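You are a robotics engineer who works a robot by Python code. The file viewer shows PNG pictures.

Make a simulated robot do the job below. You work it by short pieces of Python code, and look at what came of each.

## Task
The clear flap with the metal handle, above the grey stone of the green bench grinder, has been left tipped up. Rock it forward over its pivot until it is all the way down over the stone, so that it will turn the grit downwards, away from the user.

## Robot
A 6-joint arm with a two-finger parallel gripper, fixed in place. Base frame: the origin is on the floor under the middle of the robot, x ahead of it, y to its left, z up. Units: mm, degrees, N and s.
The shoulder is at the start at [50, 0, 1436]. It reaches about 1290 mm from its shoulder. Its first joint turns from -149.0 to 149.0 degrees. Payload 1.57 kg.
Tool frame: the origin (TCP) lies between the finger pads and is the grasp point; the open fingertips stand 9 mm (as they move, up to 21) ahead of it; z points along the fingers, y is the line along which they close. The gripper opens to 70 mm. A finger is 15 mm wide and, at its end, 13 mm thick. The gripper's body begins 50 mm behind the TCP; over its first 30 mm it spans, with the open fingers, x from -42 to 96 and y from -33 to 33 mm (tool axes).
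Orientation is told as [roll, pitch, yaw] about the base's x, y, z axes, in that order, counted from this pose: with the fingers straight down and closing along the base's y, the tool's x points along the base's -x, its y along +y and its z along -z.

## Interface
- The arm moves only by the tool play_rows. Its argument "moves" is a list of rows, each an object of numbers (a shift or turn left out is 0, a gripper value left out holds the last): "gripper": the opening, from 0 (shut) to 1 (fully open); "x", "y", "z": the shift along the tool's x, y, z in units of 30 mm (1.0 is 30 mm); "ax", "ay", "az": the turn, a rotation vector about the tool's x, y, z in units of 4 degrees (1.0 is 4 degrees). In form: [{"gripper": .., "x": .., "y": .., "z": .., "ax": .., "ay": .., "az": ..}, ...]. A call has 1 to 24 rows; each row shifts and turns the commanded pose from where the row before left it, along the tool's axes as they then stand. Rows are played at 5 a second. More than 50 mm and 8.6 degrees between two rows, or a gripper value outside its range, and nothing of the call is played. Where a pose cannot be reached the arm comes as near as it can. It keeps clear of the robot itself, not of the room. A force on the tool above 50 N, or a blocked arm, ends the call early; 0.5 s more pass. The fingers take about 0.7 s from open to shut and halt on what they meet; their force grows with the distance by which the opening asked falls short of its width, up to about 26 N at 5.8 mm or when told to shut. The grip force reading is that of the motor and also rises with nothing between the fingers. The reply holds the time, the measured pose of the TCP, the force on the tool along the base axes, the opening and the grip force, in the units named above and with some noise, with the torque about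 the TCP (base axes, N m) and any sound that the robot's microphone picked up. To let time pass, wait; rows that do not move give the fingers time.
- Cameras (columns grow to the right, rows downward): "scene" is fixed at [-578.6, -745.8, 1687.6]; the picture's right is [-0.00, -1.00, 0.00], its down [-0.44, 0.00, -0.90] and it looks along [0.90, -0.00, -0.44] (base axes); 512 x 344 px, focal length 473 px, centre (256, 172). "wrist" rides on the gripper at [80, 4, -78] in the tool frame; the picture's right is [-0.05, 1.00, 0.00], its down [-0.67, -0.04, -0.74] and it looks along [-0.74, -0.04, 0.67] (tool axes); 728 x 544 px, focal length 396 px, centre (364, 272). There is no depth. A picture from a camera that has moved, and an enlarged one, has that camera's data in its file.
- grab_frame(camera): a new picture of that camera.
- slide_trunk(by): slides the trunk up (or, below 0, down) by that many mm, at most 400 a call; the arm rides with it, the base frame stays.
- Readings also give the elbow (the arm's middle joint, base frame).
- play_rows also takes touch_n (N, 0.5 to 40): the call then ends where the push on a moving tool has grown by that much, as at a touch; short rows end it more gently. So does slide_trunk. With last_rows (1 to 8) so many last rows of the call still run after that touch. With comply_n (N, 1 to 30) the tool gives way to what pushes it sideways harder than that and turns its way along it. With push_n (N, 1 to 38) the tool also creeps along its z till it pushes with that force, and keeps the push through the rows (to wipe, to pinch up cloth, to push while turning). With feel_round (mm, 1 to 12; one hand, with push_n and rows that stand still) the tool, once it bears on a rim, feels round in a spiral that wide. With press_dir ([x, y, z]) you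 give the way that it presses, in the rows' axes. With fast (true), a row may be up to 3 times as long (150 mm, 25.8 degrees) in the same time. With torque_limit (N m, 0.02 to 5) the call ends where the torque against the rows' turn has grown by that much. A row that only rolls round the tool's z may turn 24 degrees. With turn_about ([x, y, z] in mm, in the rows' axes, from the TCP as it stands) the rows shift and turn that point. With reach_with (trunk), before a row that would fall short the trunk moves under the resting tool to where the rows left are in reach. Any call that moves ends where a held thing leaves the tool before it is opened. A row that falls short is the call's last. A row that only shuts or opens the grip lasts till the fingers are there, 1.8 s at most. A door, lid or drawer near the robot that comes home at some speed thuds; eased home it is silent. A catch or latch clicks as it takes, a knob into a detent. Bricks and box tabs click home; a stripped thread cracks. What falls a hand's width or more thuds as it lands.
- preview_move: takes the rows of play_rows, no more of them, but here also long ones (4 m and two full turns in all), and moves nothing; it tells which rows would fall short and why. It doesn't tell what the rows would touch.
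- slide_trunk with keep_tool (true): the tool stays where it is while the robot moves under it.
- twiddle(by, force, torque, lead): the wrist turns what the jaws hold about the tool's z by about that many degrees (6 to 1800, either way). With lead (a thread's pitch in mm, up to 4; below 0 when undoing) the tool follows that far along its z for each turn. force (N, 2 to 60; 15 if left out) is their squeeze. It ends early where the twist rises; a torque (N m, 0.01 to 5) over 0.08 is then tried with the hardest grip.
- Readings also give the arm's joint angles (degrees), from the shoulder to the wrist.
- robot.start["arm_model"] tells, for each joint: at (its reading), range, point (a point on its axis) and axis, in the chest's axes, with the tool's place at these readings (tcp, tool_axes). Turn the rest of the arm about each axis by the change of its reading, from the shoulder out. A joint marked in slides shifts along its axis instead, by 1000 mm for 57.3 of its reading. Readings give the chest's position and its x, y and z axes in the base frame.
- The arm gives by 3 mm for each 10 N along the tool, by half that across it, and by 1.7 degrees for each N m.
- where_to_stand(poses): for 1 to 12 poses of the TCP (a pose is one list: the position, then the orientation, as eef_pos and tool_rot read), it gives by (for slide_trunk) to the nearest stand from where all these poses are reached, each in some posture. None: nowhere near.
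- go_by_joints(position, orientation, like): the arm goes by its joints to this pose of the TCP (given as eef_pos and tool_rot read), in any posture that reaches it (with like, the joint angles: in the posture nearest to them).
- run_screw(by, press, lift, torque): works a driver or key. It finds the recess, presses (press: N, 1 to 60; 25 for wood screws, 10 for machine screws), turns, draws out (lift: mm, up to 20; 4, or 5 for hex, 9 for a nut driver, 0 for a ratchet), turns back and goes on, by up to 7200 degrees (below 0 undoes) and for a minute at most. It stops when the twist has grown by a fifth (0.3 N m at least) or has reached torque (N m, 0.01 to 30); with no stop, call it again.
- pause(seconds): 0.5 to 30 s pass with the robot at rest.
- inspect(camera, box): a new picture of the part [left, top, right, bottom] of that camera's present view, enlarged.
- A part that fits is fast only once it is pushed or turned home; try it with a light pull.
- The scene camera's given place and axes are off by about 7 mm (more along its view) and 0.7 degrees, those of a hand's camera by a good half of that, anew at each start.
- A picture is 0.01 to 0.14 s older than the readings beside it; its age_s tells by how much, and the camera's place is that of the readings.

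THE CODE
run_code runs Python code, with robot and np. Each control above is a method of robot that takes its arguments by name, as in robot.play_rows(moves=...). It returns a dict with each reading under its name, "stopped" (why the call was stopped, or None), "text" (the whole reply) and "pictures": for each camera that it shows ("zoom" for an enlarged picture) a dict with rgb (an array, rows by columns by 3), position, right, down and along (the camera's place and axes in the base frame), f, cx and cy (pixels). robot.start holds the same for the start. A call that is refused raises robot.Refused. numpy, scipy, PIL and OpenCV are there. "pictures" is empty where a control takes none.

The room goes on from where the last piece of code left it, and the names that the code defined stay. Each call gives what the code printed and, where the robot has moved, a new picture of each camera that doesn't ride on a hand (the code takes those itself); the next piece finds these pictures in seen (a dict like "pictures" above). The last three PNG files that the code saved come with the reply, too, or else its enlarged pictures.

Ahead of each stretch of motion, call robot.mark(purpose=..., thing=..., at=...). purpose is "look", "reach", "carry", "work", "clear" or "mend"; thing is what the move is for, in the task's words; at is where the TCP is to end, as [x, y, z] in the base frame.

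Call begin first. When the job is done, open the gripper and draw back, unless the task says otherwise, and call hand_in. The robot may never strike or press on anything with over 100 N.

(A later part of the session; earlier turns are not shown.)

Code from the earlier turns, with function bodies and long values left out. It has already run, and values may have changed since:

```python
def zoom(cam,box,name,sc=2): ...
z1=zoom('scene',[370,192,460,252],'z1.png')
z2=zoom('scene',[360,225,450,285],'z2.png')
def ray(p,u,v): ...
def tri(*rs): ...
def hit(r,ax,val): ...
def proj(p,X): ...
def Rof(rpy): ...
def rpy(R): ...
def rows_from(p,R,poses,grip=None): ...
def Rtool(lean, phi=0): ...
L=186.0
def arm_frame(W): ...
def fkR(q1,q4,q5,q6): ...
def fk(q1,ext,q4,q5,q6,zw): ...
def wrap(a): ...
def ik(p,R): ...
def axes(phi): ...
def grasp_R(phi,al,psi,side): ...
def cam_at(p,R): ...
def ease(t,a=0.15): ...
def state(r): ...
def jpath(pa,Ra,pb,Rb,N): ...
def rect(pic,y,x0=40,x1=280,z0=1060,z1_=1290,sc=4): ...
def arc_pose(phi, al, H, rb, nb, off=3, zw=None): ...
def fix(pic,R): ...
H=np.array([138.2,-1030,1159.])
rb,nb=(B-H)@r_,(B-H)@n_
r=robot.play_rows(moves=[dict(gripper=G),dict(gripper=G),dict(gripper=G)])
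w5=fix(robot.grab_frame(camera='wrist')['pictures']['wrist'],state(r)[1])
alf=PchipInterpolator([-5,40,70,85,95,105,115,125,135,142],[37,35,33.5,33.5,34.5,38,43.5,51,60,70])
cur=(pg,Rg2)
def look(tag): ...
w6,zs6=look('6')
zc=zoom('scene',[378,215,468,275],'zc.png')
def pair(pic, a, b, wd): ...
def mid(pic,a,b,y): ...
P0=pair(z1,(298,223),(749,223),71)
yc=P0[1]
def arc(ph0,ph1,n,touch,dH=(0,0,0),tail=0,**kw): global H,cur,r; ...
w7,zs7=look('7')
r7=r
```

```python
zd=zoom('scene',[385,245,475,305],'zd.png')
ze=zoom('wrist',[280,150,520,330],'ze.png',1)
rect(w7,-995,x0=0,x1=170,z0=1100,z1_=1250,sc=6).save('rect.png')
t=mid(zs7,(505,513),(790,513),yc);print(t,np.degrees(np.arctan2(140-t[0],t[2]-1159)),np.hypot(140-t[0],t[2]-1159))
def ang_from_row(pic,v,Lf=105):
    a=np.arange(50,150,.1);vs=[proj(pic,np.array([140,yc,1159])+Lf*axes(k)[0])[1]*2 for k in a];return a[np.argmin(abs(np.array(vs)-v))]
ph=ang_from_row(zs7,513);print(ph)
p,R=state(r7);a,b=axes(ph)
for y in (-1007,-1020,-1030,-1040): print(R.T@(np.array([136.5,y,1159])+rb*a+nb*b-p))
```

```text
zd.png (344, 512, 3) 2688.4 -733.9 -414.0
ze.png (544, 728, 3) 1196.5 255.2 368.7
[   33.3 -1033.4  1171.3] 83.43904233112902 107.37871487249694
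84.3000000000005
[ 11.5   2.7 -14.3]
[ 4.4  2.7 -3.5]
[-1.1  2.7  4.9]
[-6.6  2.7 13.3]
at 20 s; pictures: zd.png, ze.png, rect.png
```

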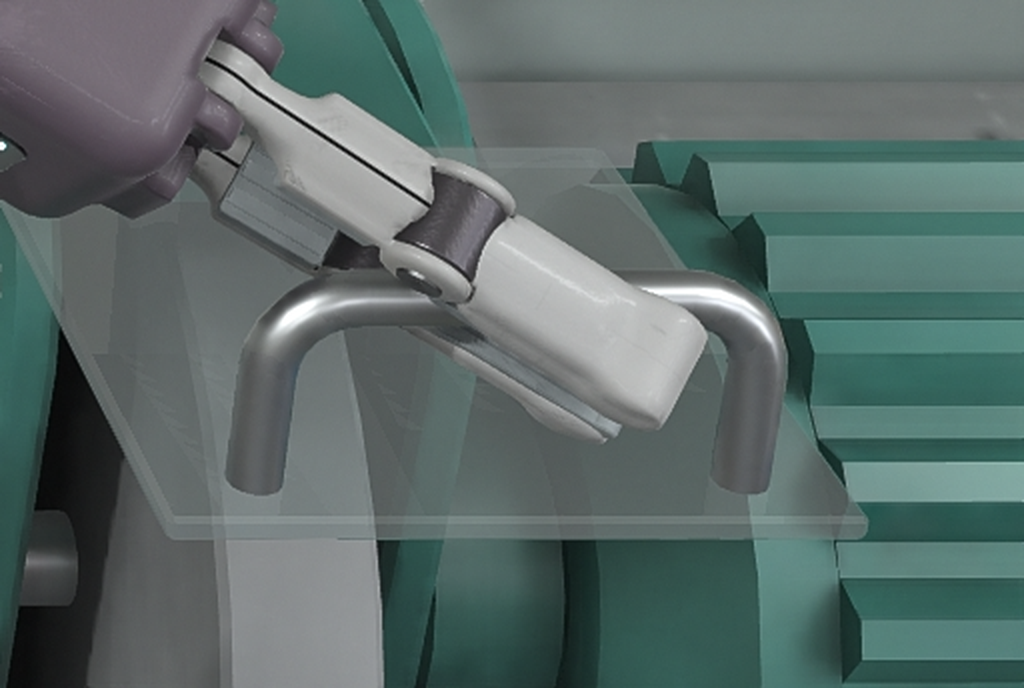

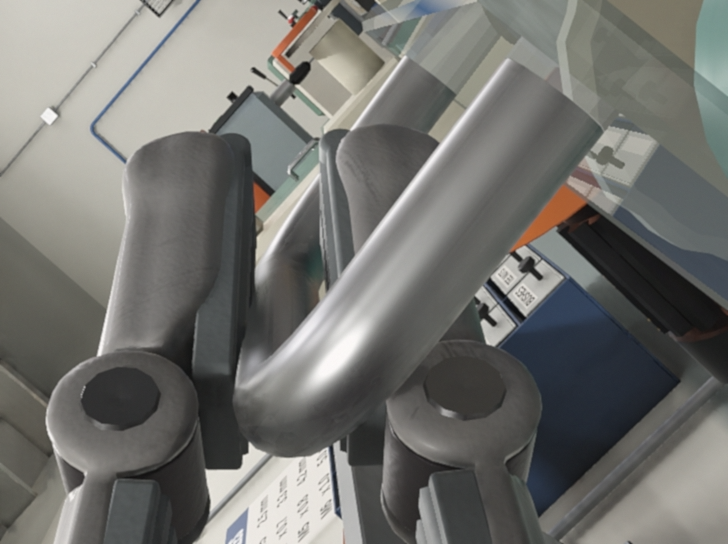

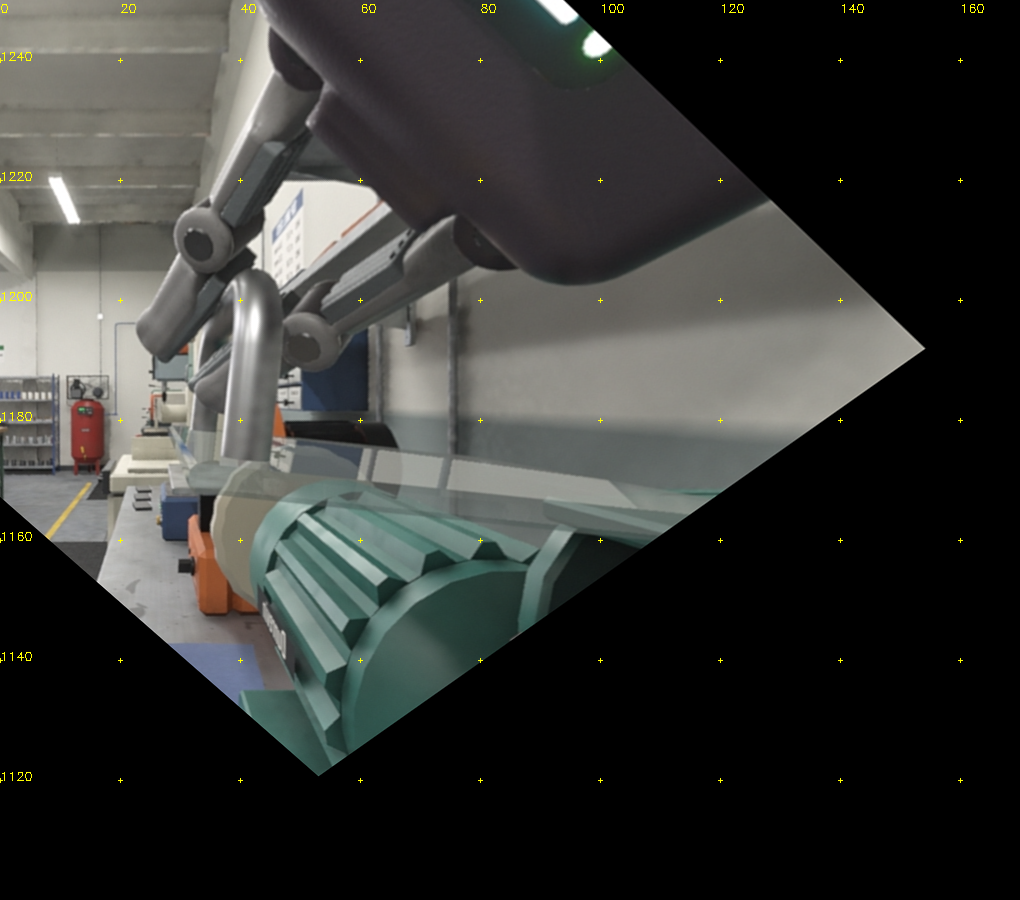

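```python
arc(85,125,16,8,dH=(-0.3,0,0))
w8,zs8=look('8');r8=r
```

```text
every row is in reach
time: 21.3
eef_pos: [39.3, -1024.2, 1192.2]
tool_rot: [-52.7, -42.1, -48.5]
wrist_force: [-0.1, 4.1, -2.8]
ft_torque: [-0.04, -0.08, 0.05]
width: 7.6
gripper_force: 19.9
joint angles: [86.7, 0.0, 11.2, 11.2, -39.9, -35.8, 4.4]
elbow: [93.8, -768.0, 1275.8]
joints allow a turn about the tool's z of: [160.0, -170.0]
trunk travel left (down, up): [-770.0, 200.0]
chest position: [-1.4, -0.3, 1275.8]
chest axes: [[1.0, 0.0, 0.0003], [0.0, 1.0, -0.0001], [-0.0003, 0.0001, 1.0]]
heard: thud
stopped in row 4: the force on the tool changed by as much as was asked; the commanded pose now lies on the row's line, as far along as the tool got
aim [   40.9 -1026.9  1135. ] [-17.2 -37.7 -79.3] stopped in row 4: the force on the tool changed by as much as was asked; the commanded pose now lies on the row's line, as far along as the tool got
phi 91.61210174939303 radius 103.50118914773216 101.05364911768397 F rad -0.7090924503371646 F tan 2.710569662796888
zs.png (344, 512, 3) 1089.9 -78.4 -18.3
at 21 s; pictures: scene, w8.png, zs.png
```

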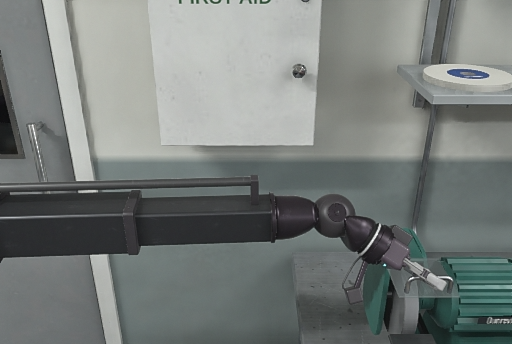

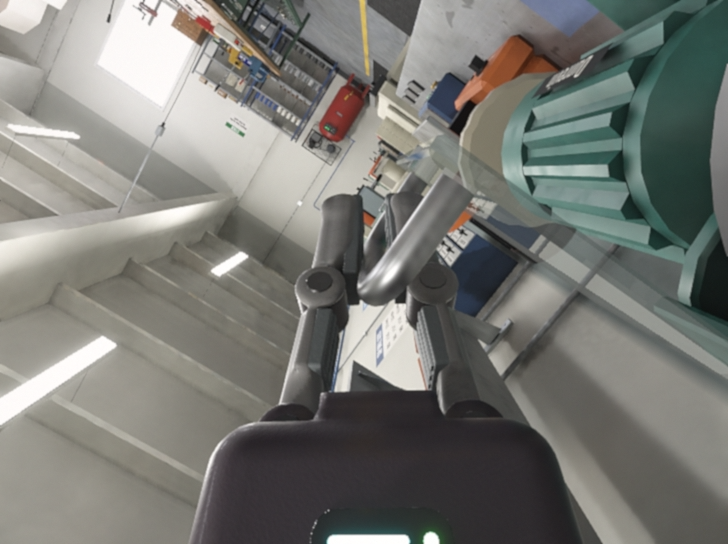

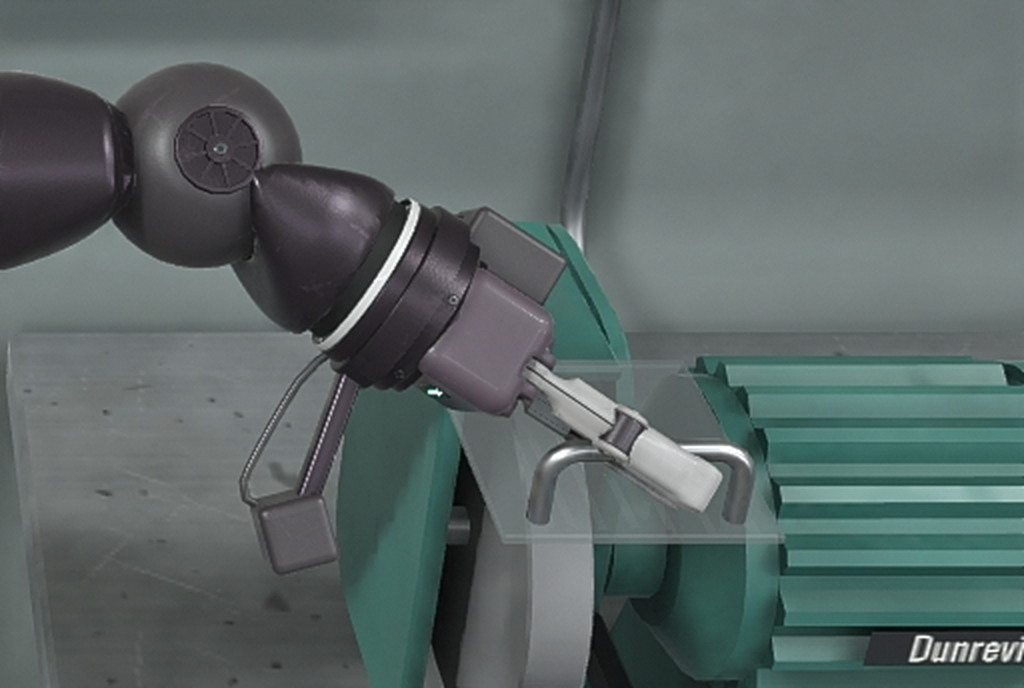

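```python
zd=zoom('scene',[385,250,475,310],'zd.png')
rect(w8,-983,x0=0,x1=170,z0=1100,z1_=1250,sc=6).save('rect.png')
print(ang_from_row(zs8,539),ang_from_row(zs8,539,106))
r9=robot.pause(seconds=0.5);print(r9['text'])
```

```text
zd.png (344, 512, 3) 2688.4 -733.9 -442.4
90.50000000000057 90.10000000000056
time: 21.8
eef_pos: [39.4, -1024.2, 1192.3]
tool_rot: [-52.7, -42.1, -48.5]
wrist_force: [-0.9, 2.9, -2.9]
mean force: [-1.02, 3.13, -2.77]
ft_torque: [0.03, 0.03, 0.0]
width: 7.6
gripper_force: 19.7
joint angles: [86.7, 0.0, 11.2, 11.2, -40.0, -35.9, 4.4]
elbow: [95.9, -769.3, 1273.9]
trunk travel left (down, up): [-770.0, 200.0]
chest position: [-1.4, -0.4, 1276.1]
chest axes: [[1.0, 0.0, 0.0003], [0.0, 1.0, 0.0], [-0.0003, 0.0, 1.0]]
at 22 s; pictures: scene, zd.png, rect.png
```

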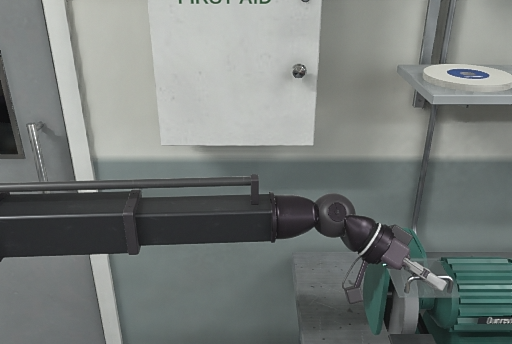

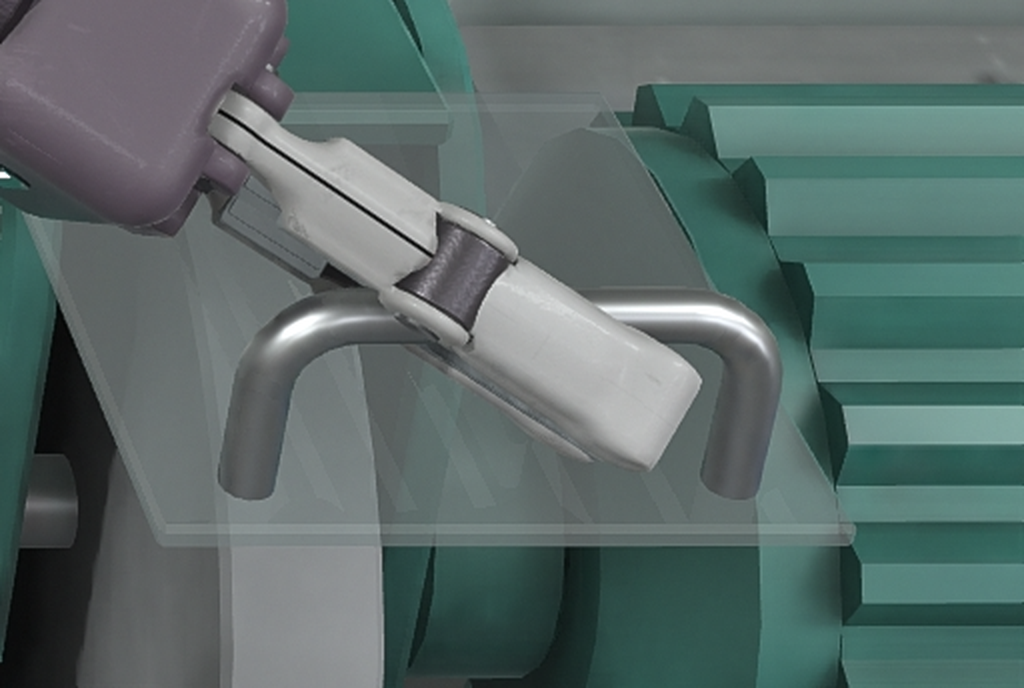

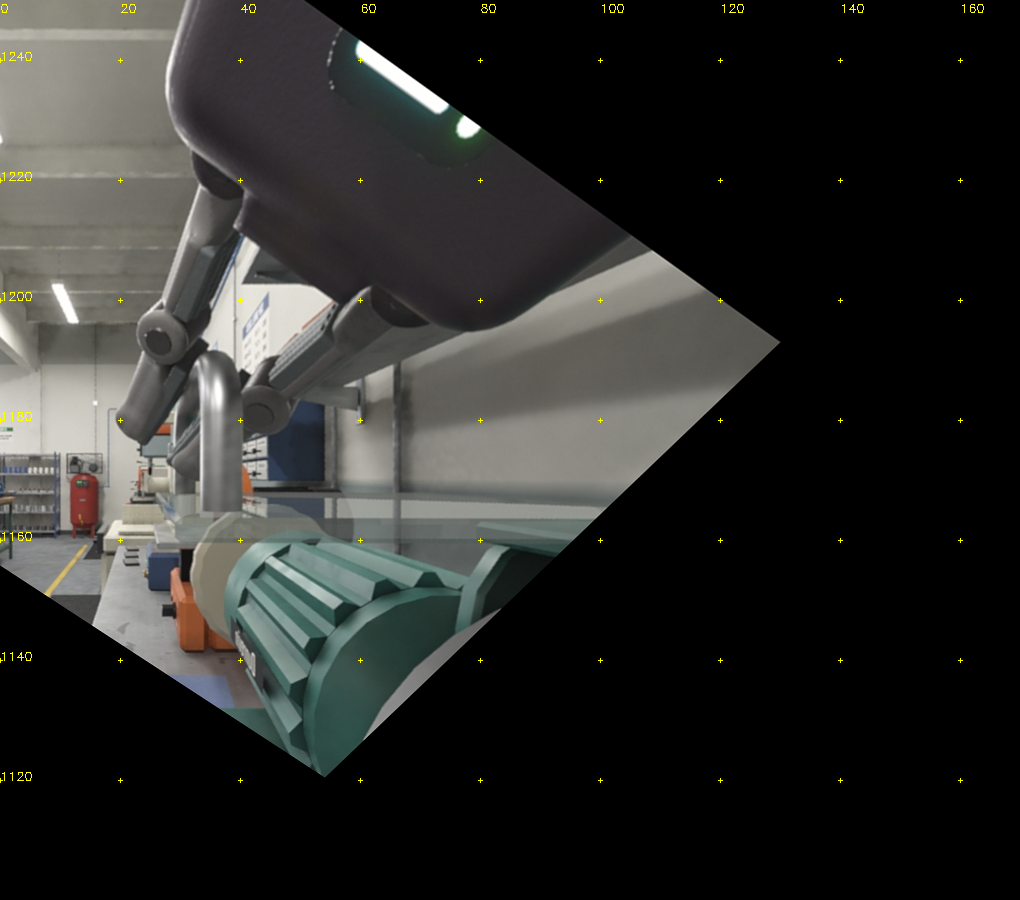

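```python
cur=arc_pose(91.6,float(alf(91.6)),H,rb,nb,off=5)[:2]
arc(91.6,93.4,3,18,tail=3)
w9,zs9=look('9');r10=r
zd=zoom('scene',[385,250,475,310],'zd.png')
```

```text
every row is in reach
time: 23.2
eef_pos: [38.3, -1024.2, 1191.7]
tool_rot: [-50.9, -43.4, -49.7]
wrist_force: [-1.6, 0.8, 7.7]
mean force: [-0.43, 0.48, 7.1]
ft_torque: [0.03, 0.0, 0.01]
width: 7.6
gripper_force: 19.3
joint angles: [86.9, 0.0, 11.2, 11.2, -37.8, -35.4, 4.1]
elbow: [91.5, -771.9, 1272.3]
joints allow a turn about the tool's z of: [160.0, -170.0]
trunk travel left (down, up): [-770.0, 200.0]
chest position: [-0.7, -0.1, 1274.8]
chest axes: [[1.0, 0.0, 0.0003], [0.0, 1.0, -0.0007], [-0.0003, 0.0007, 1.0]]
aim [   40.7 -1025.9  1188.6] [-50.  -43.3 -50.7] None
phi 92.04417321799997 radius 104.23412265943101 101.05364911768397 F rad 3.693615494054782 F tan -6.943140829774263
zs.png (344, 512, 3) 1089.9 -78.4 -18.3
zd.png (344, 512, 3) 2688.4 -733.9 -442.4
at 23 s; pictures: scene, w9.png, zs.png, zd.png
```

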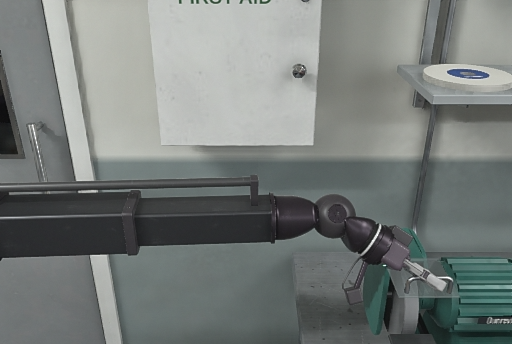

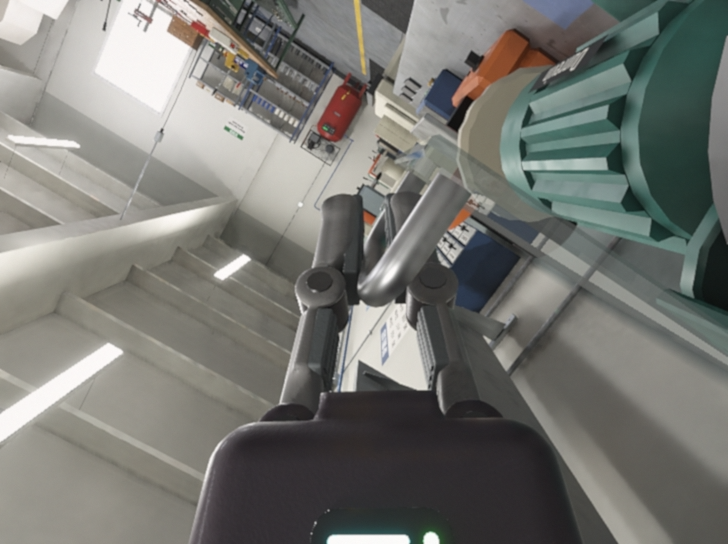

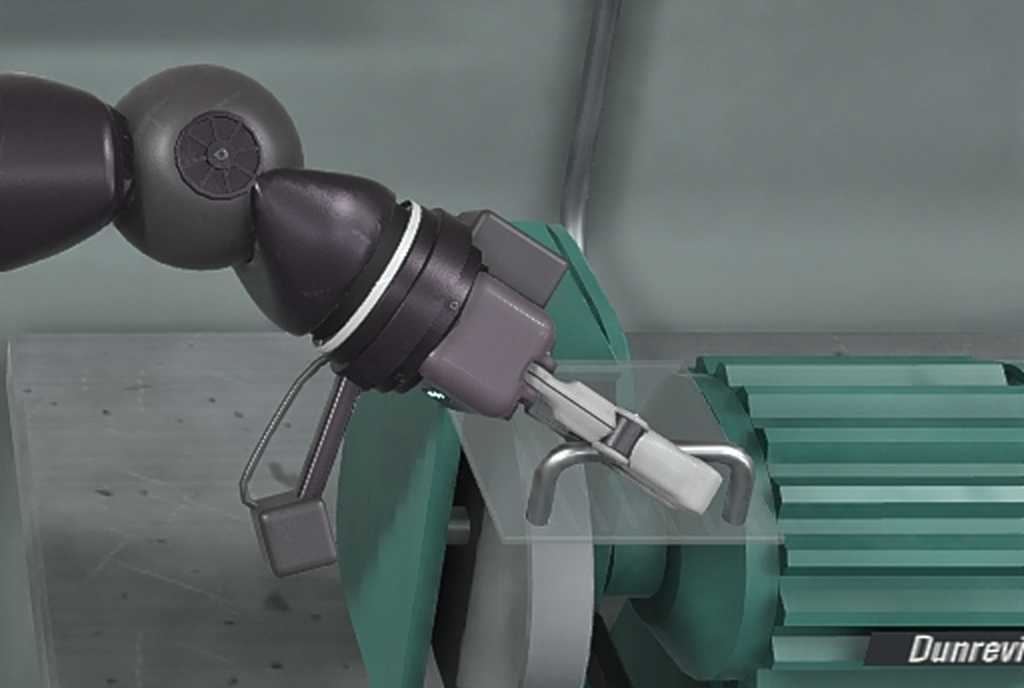

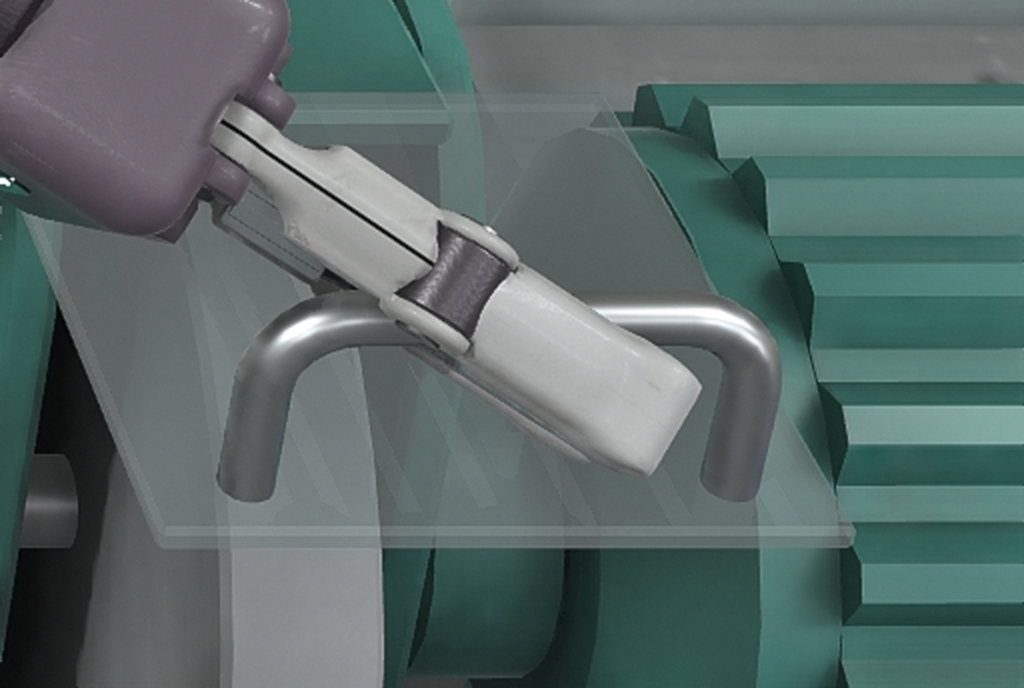

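```python
pe,Re,psie=arc_pose(93.4,float(alf(93.4)),H,rb,nb,off=5);a0=float(alf(93.4))
We=pe-L*Re[:,2];poses=[]
rise=[3,9,18,28,38,46,52,56,58,59,59]
back=[0,0,0,2,8,22,45,75,105,125,132]
grip=[.25,.3,.4,.55,.75,.9,1,1,1,1,1]
for h,bk in zip(rise,back):
    al=np.degrees(np.arcsin(np.sin(np.radians(a0))-h/L));Q=grasp_R(93.4,al,psie,1)
    q=We+L*Q[:,2];q[1]=pe[1]+bk;poses.append((q,Q))
print(poses[-1][0],ik(*poses[-1]))
rows=[dict(gripper=0.23)]+rows_from(pe,Re,poses,grip)
pv=robot.preview_move(moves=rows)['text'];print(pv)
if 'every row' in pv:
    robot.mark(purpose='clear',thing='clear flap with the metal handle',at=[float(v) for v in poses[-1][0]])
    r=robot.play_rows(moves=rows);print(r['text'])
    w10,zs10=look('10')
    zd=zoom('scene',[385,250,475,310],'zd.png')
```

```text
[  73.6 -893.9 1237.5] [  86.1  715.2  -44.8  -16.7   11.4 1275.5]
every row is in reach
time: 26.7
eef_pos: [72.2, -892.7, 1238.3]
tool_rot: [-70.3, -53.3, -24.2]
wrist_force: [-0.5, -0.3, 0.1]
ft_torque: [0.01, 0.0, -0.01]
width: 70.1
gripper_force: 0.1
joint angles: [86.1, 0.0, 6.7, 6.7, -45.0, -16.5, 11.3]
elbow: [90.5, -610.4, 1278.0]
joints allow a turn about the tool's z of: [160.0, -180.0]
trunk travel left (down, up): [-770.0, 200.0]
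chest position: [-0.8, 0.2, 1275.6]
chest axes: [[1.0, 0.0, 0.0002], [0.0, 1.0, 0.0001], [-0.0002, -0.0001, 1.0]]
zs.png (344, 512, 3) 1089.9 -78.4 -18.3
zd.png (344, 512, 3) 2688.4 -733.9 -442.4
at 27 s; pictures: scene, w10.png, zs.png, zd.png
```

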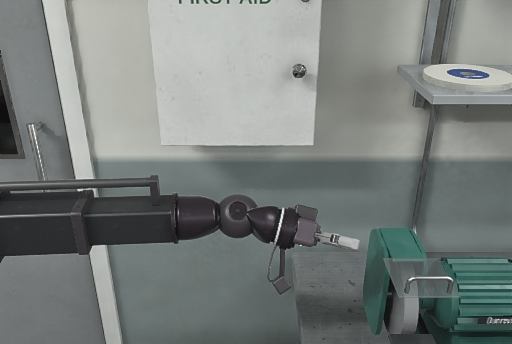

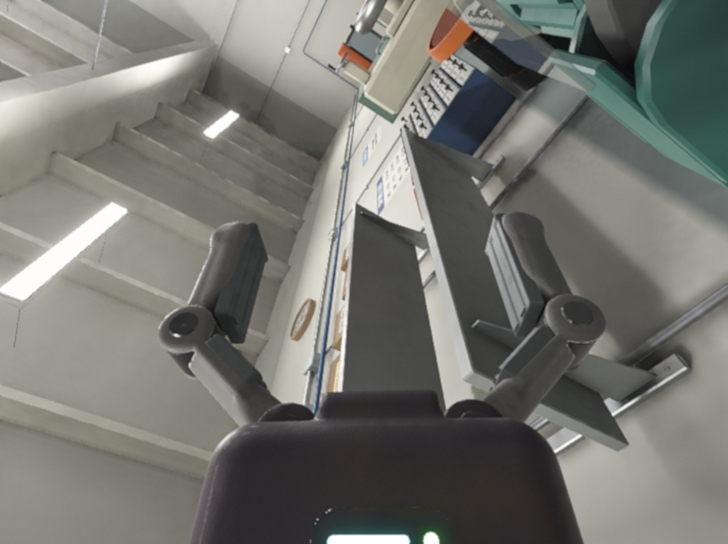

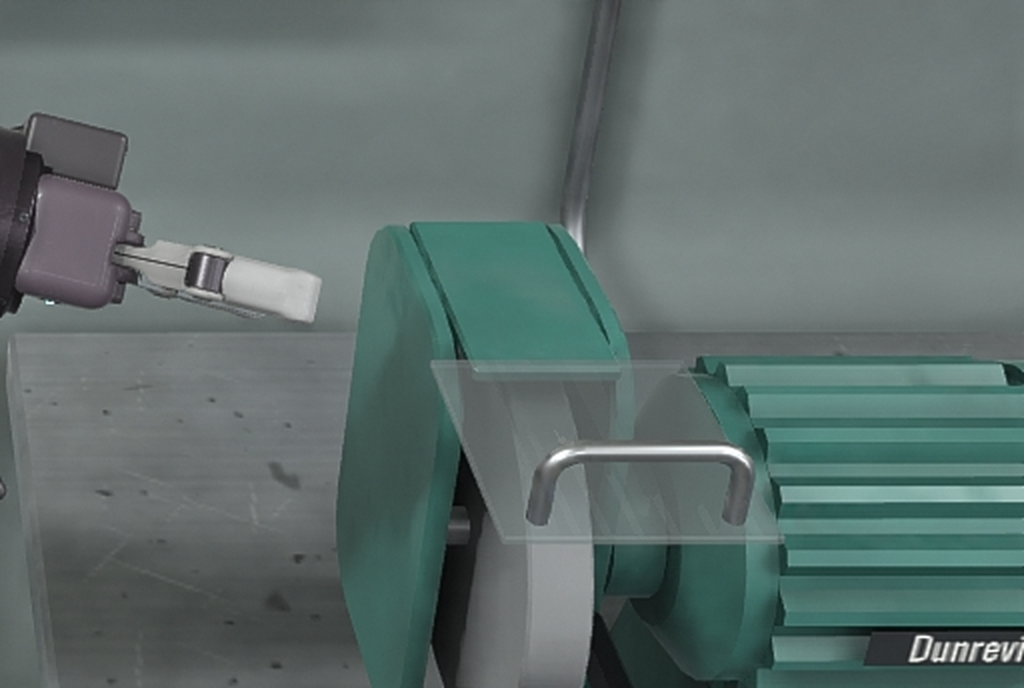

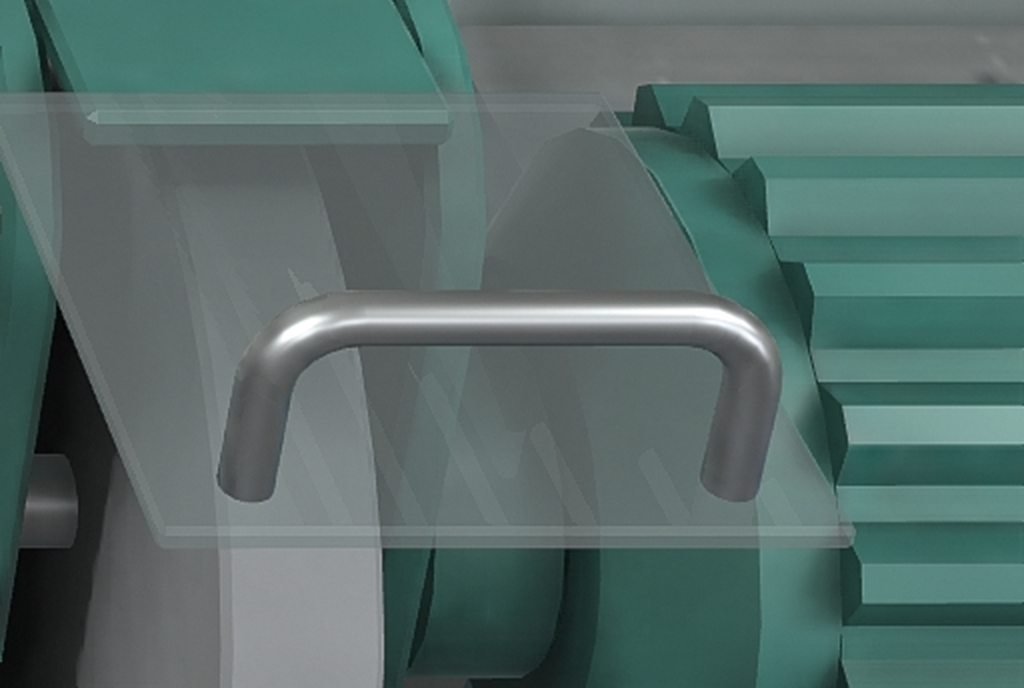

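Request:
hand_in()

```text
Handed in.
```

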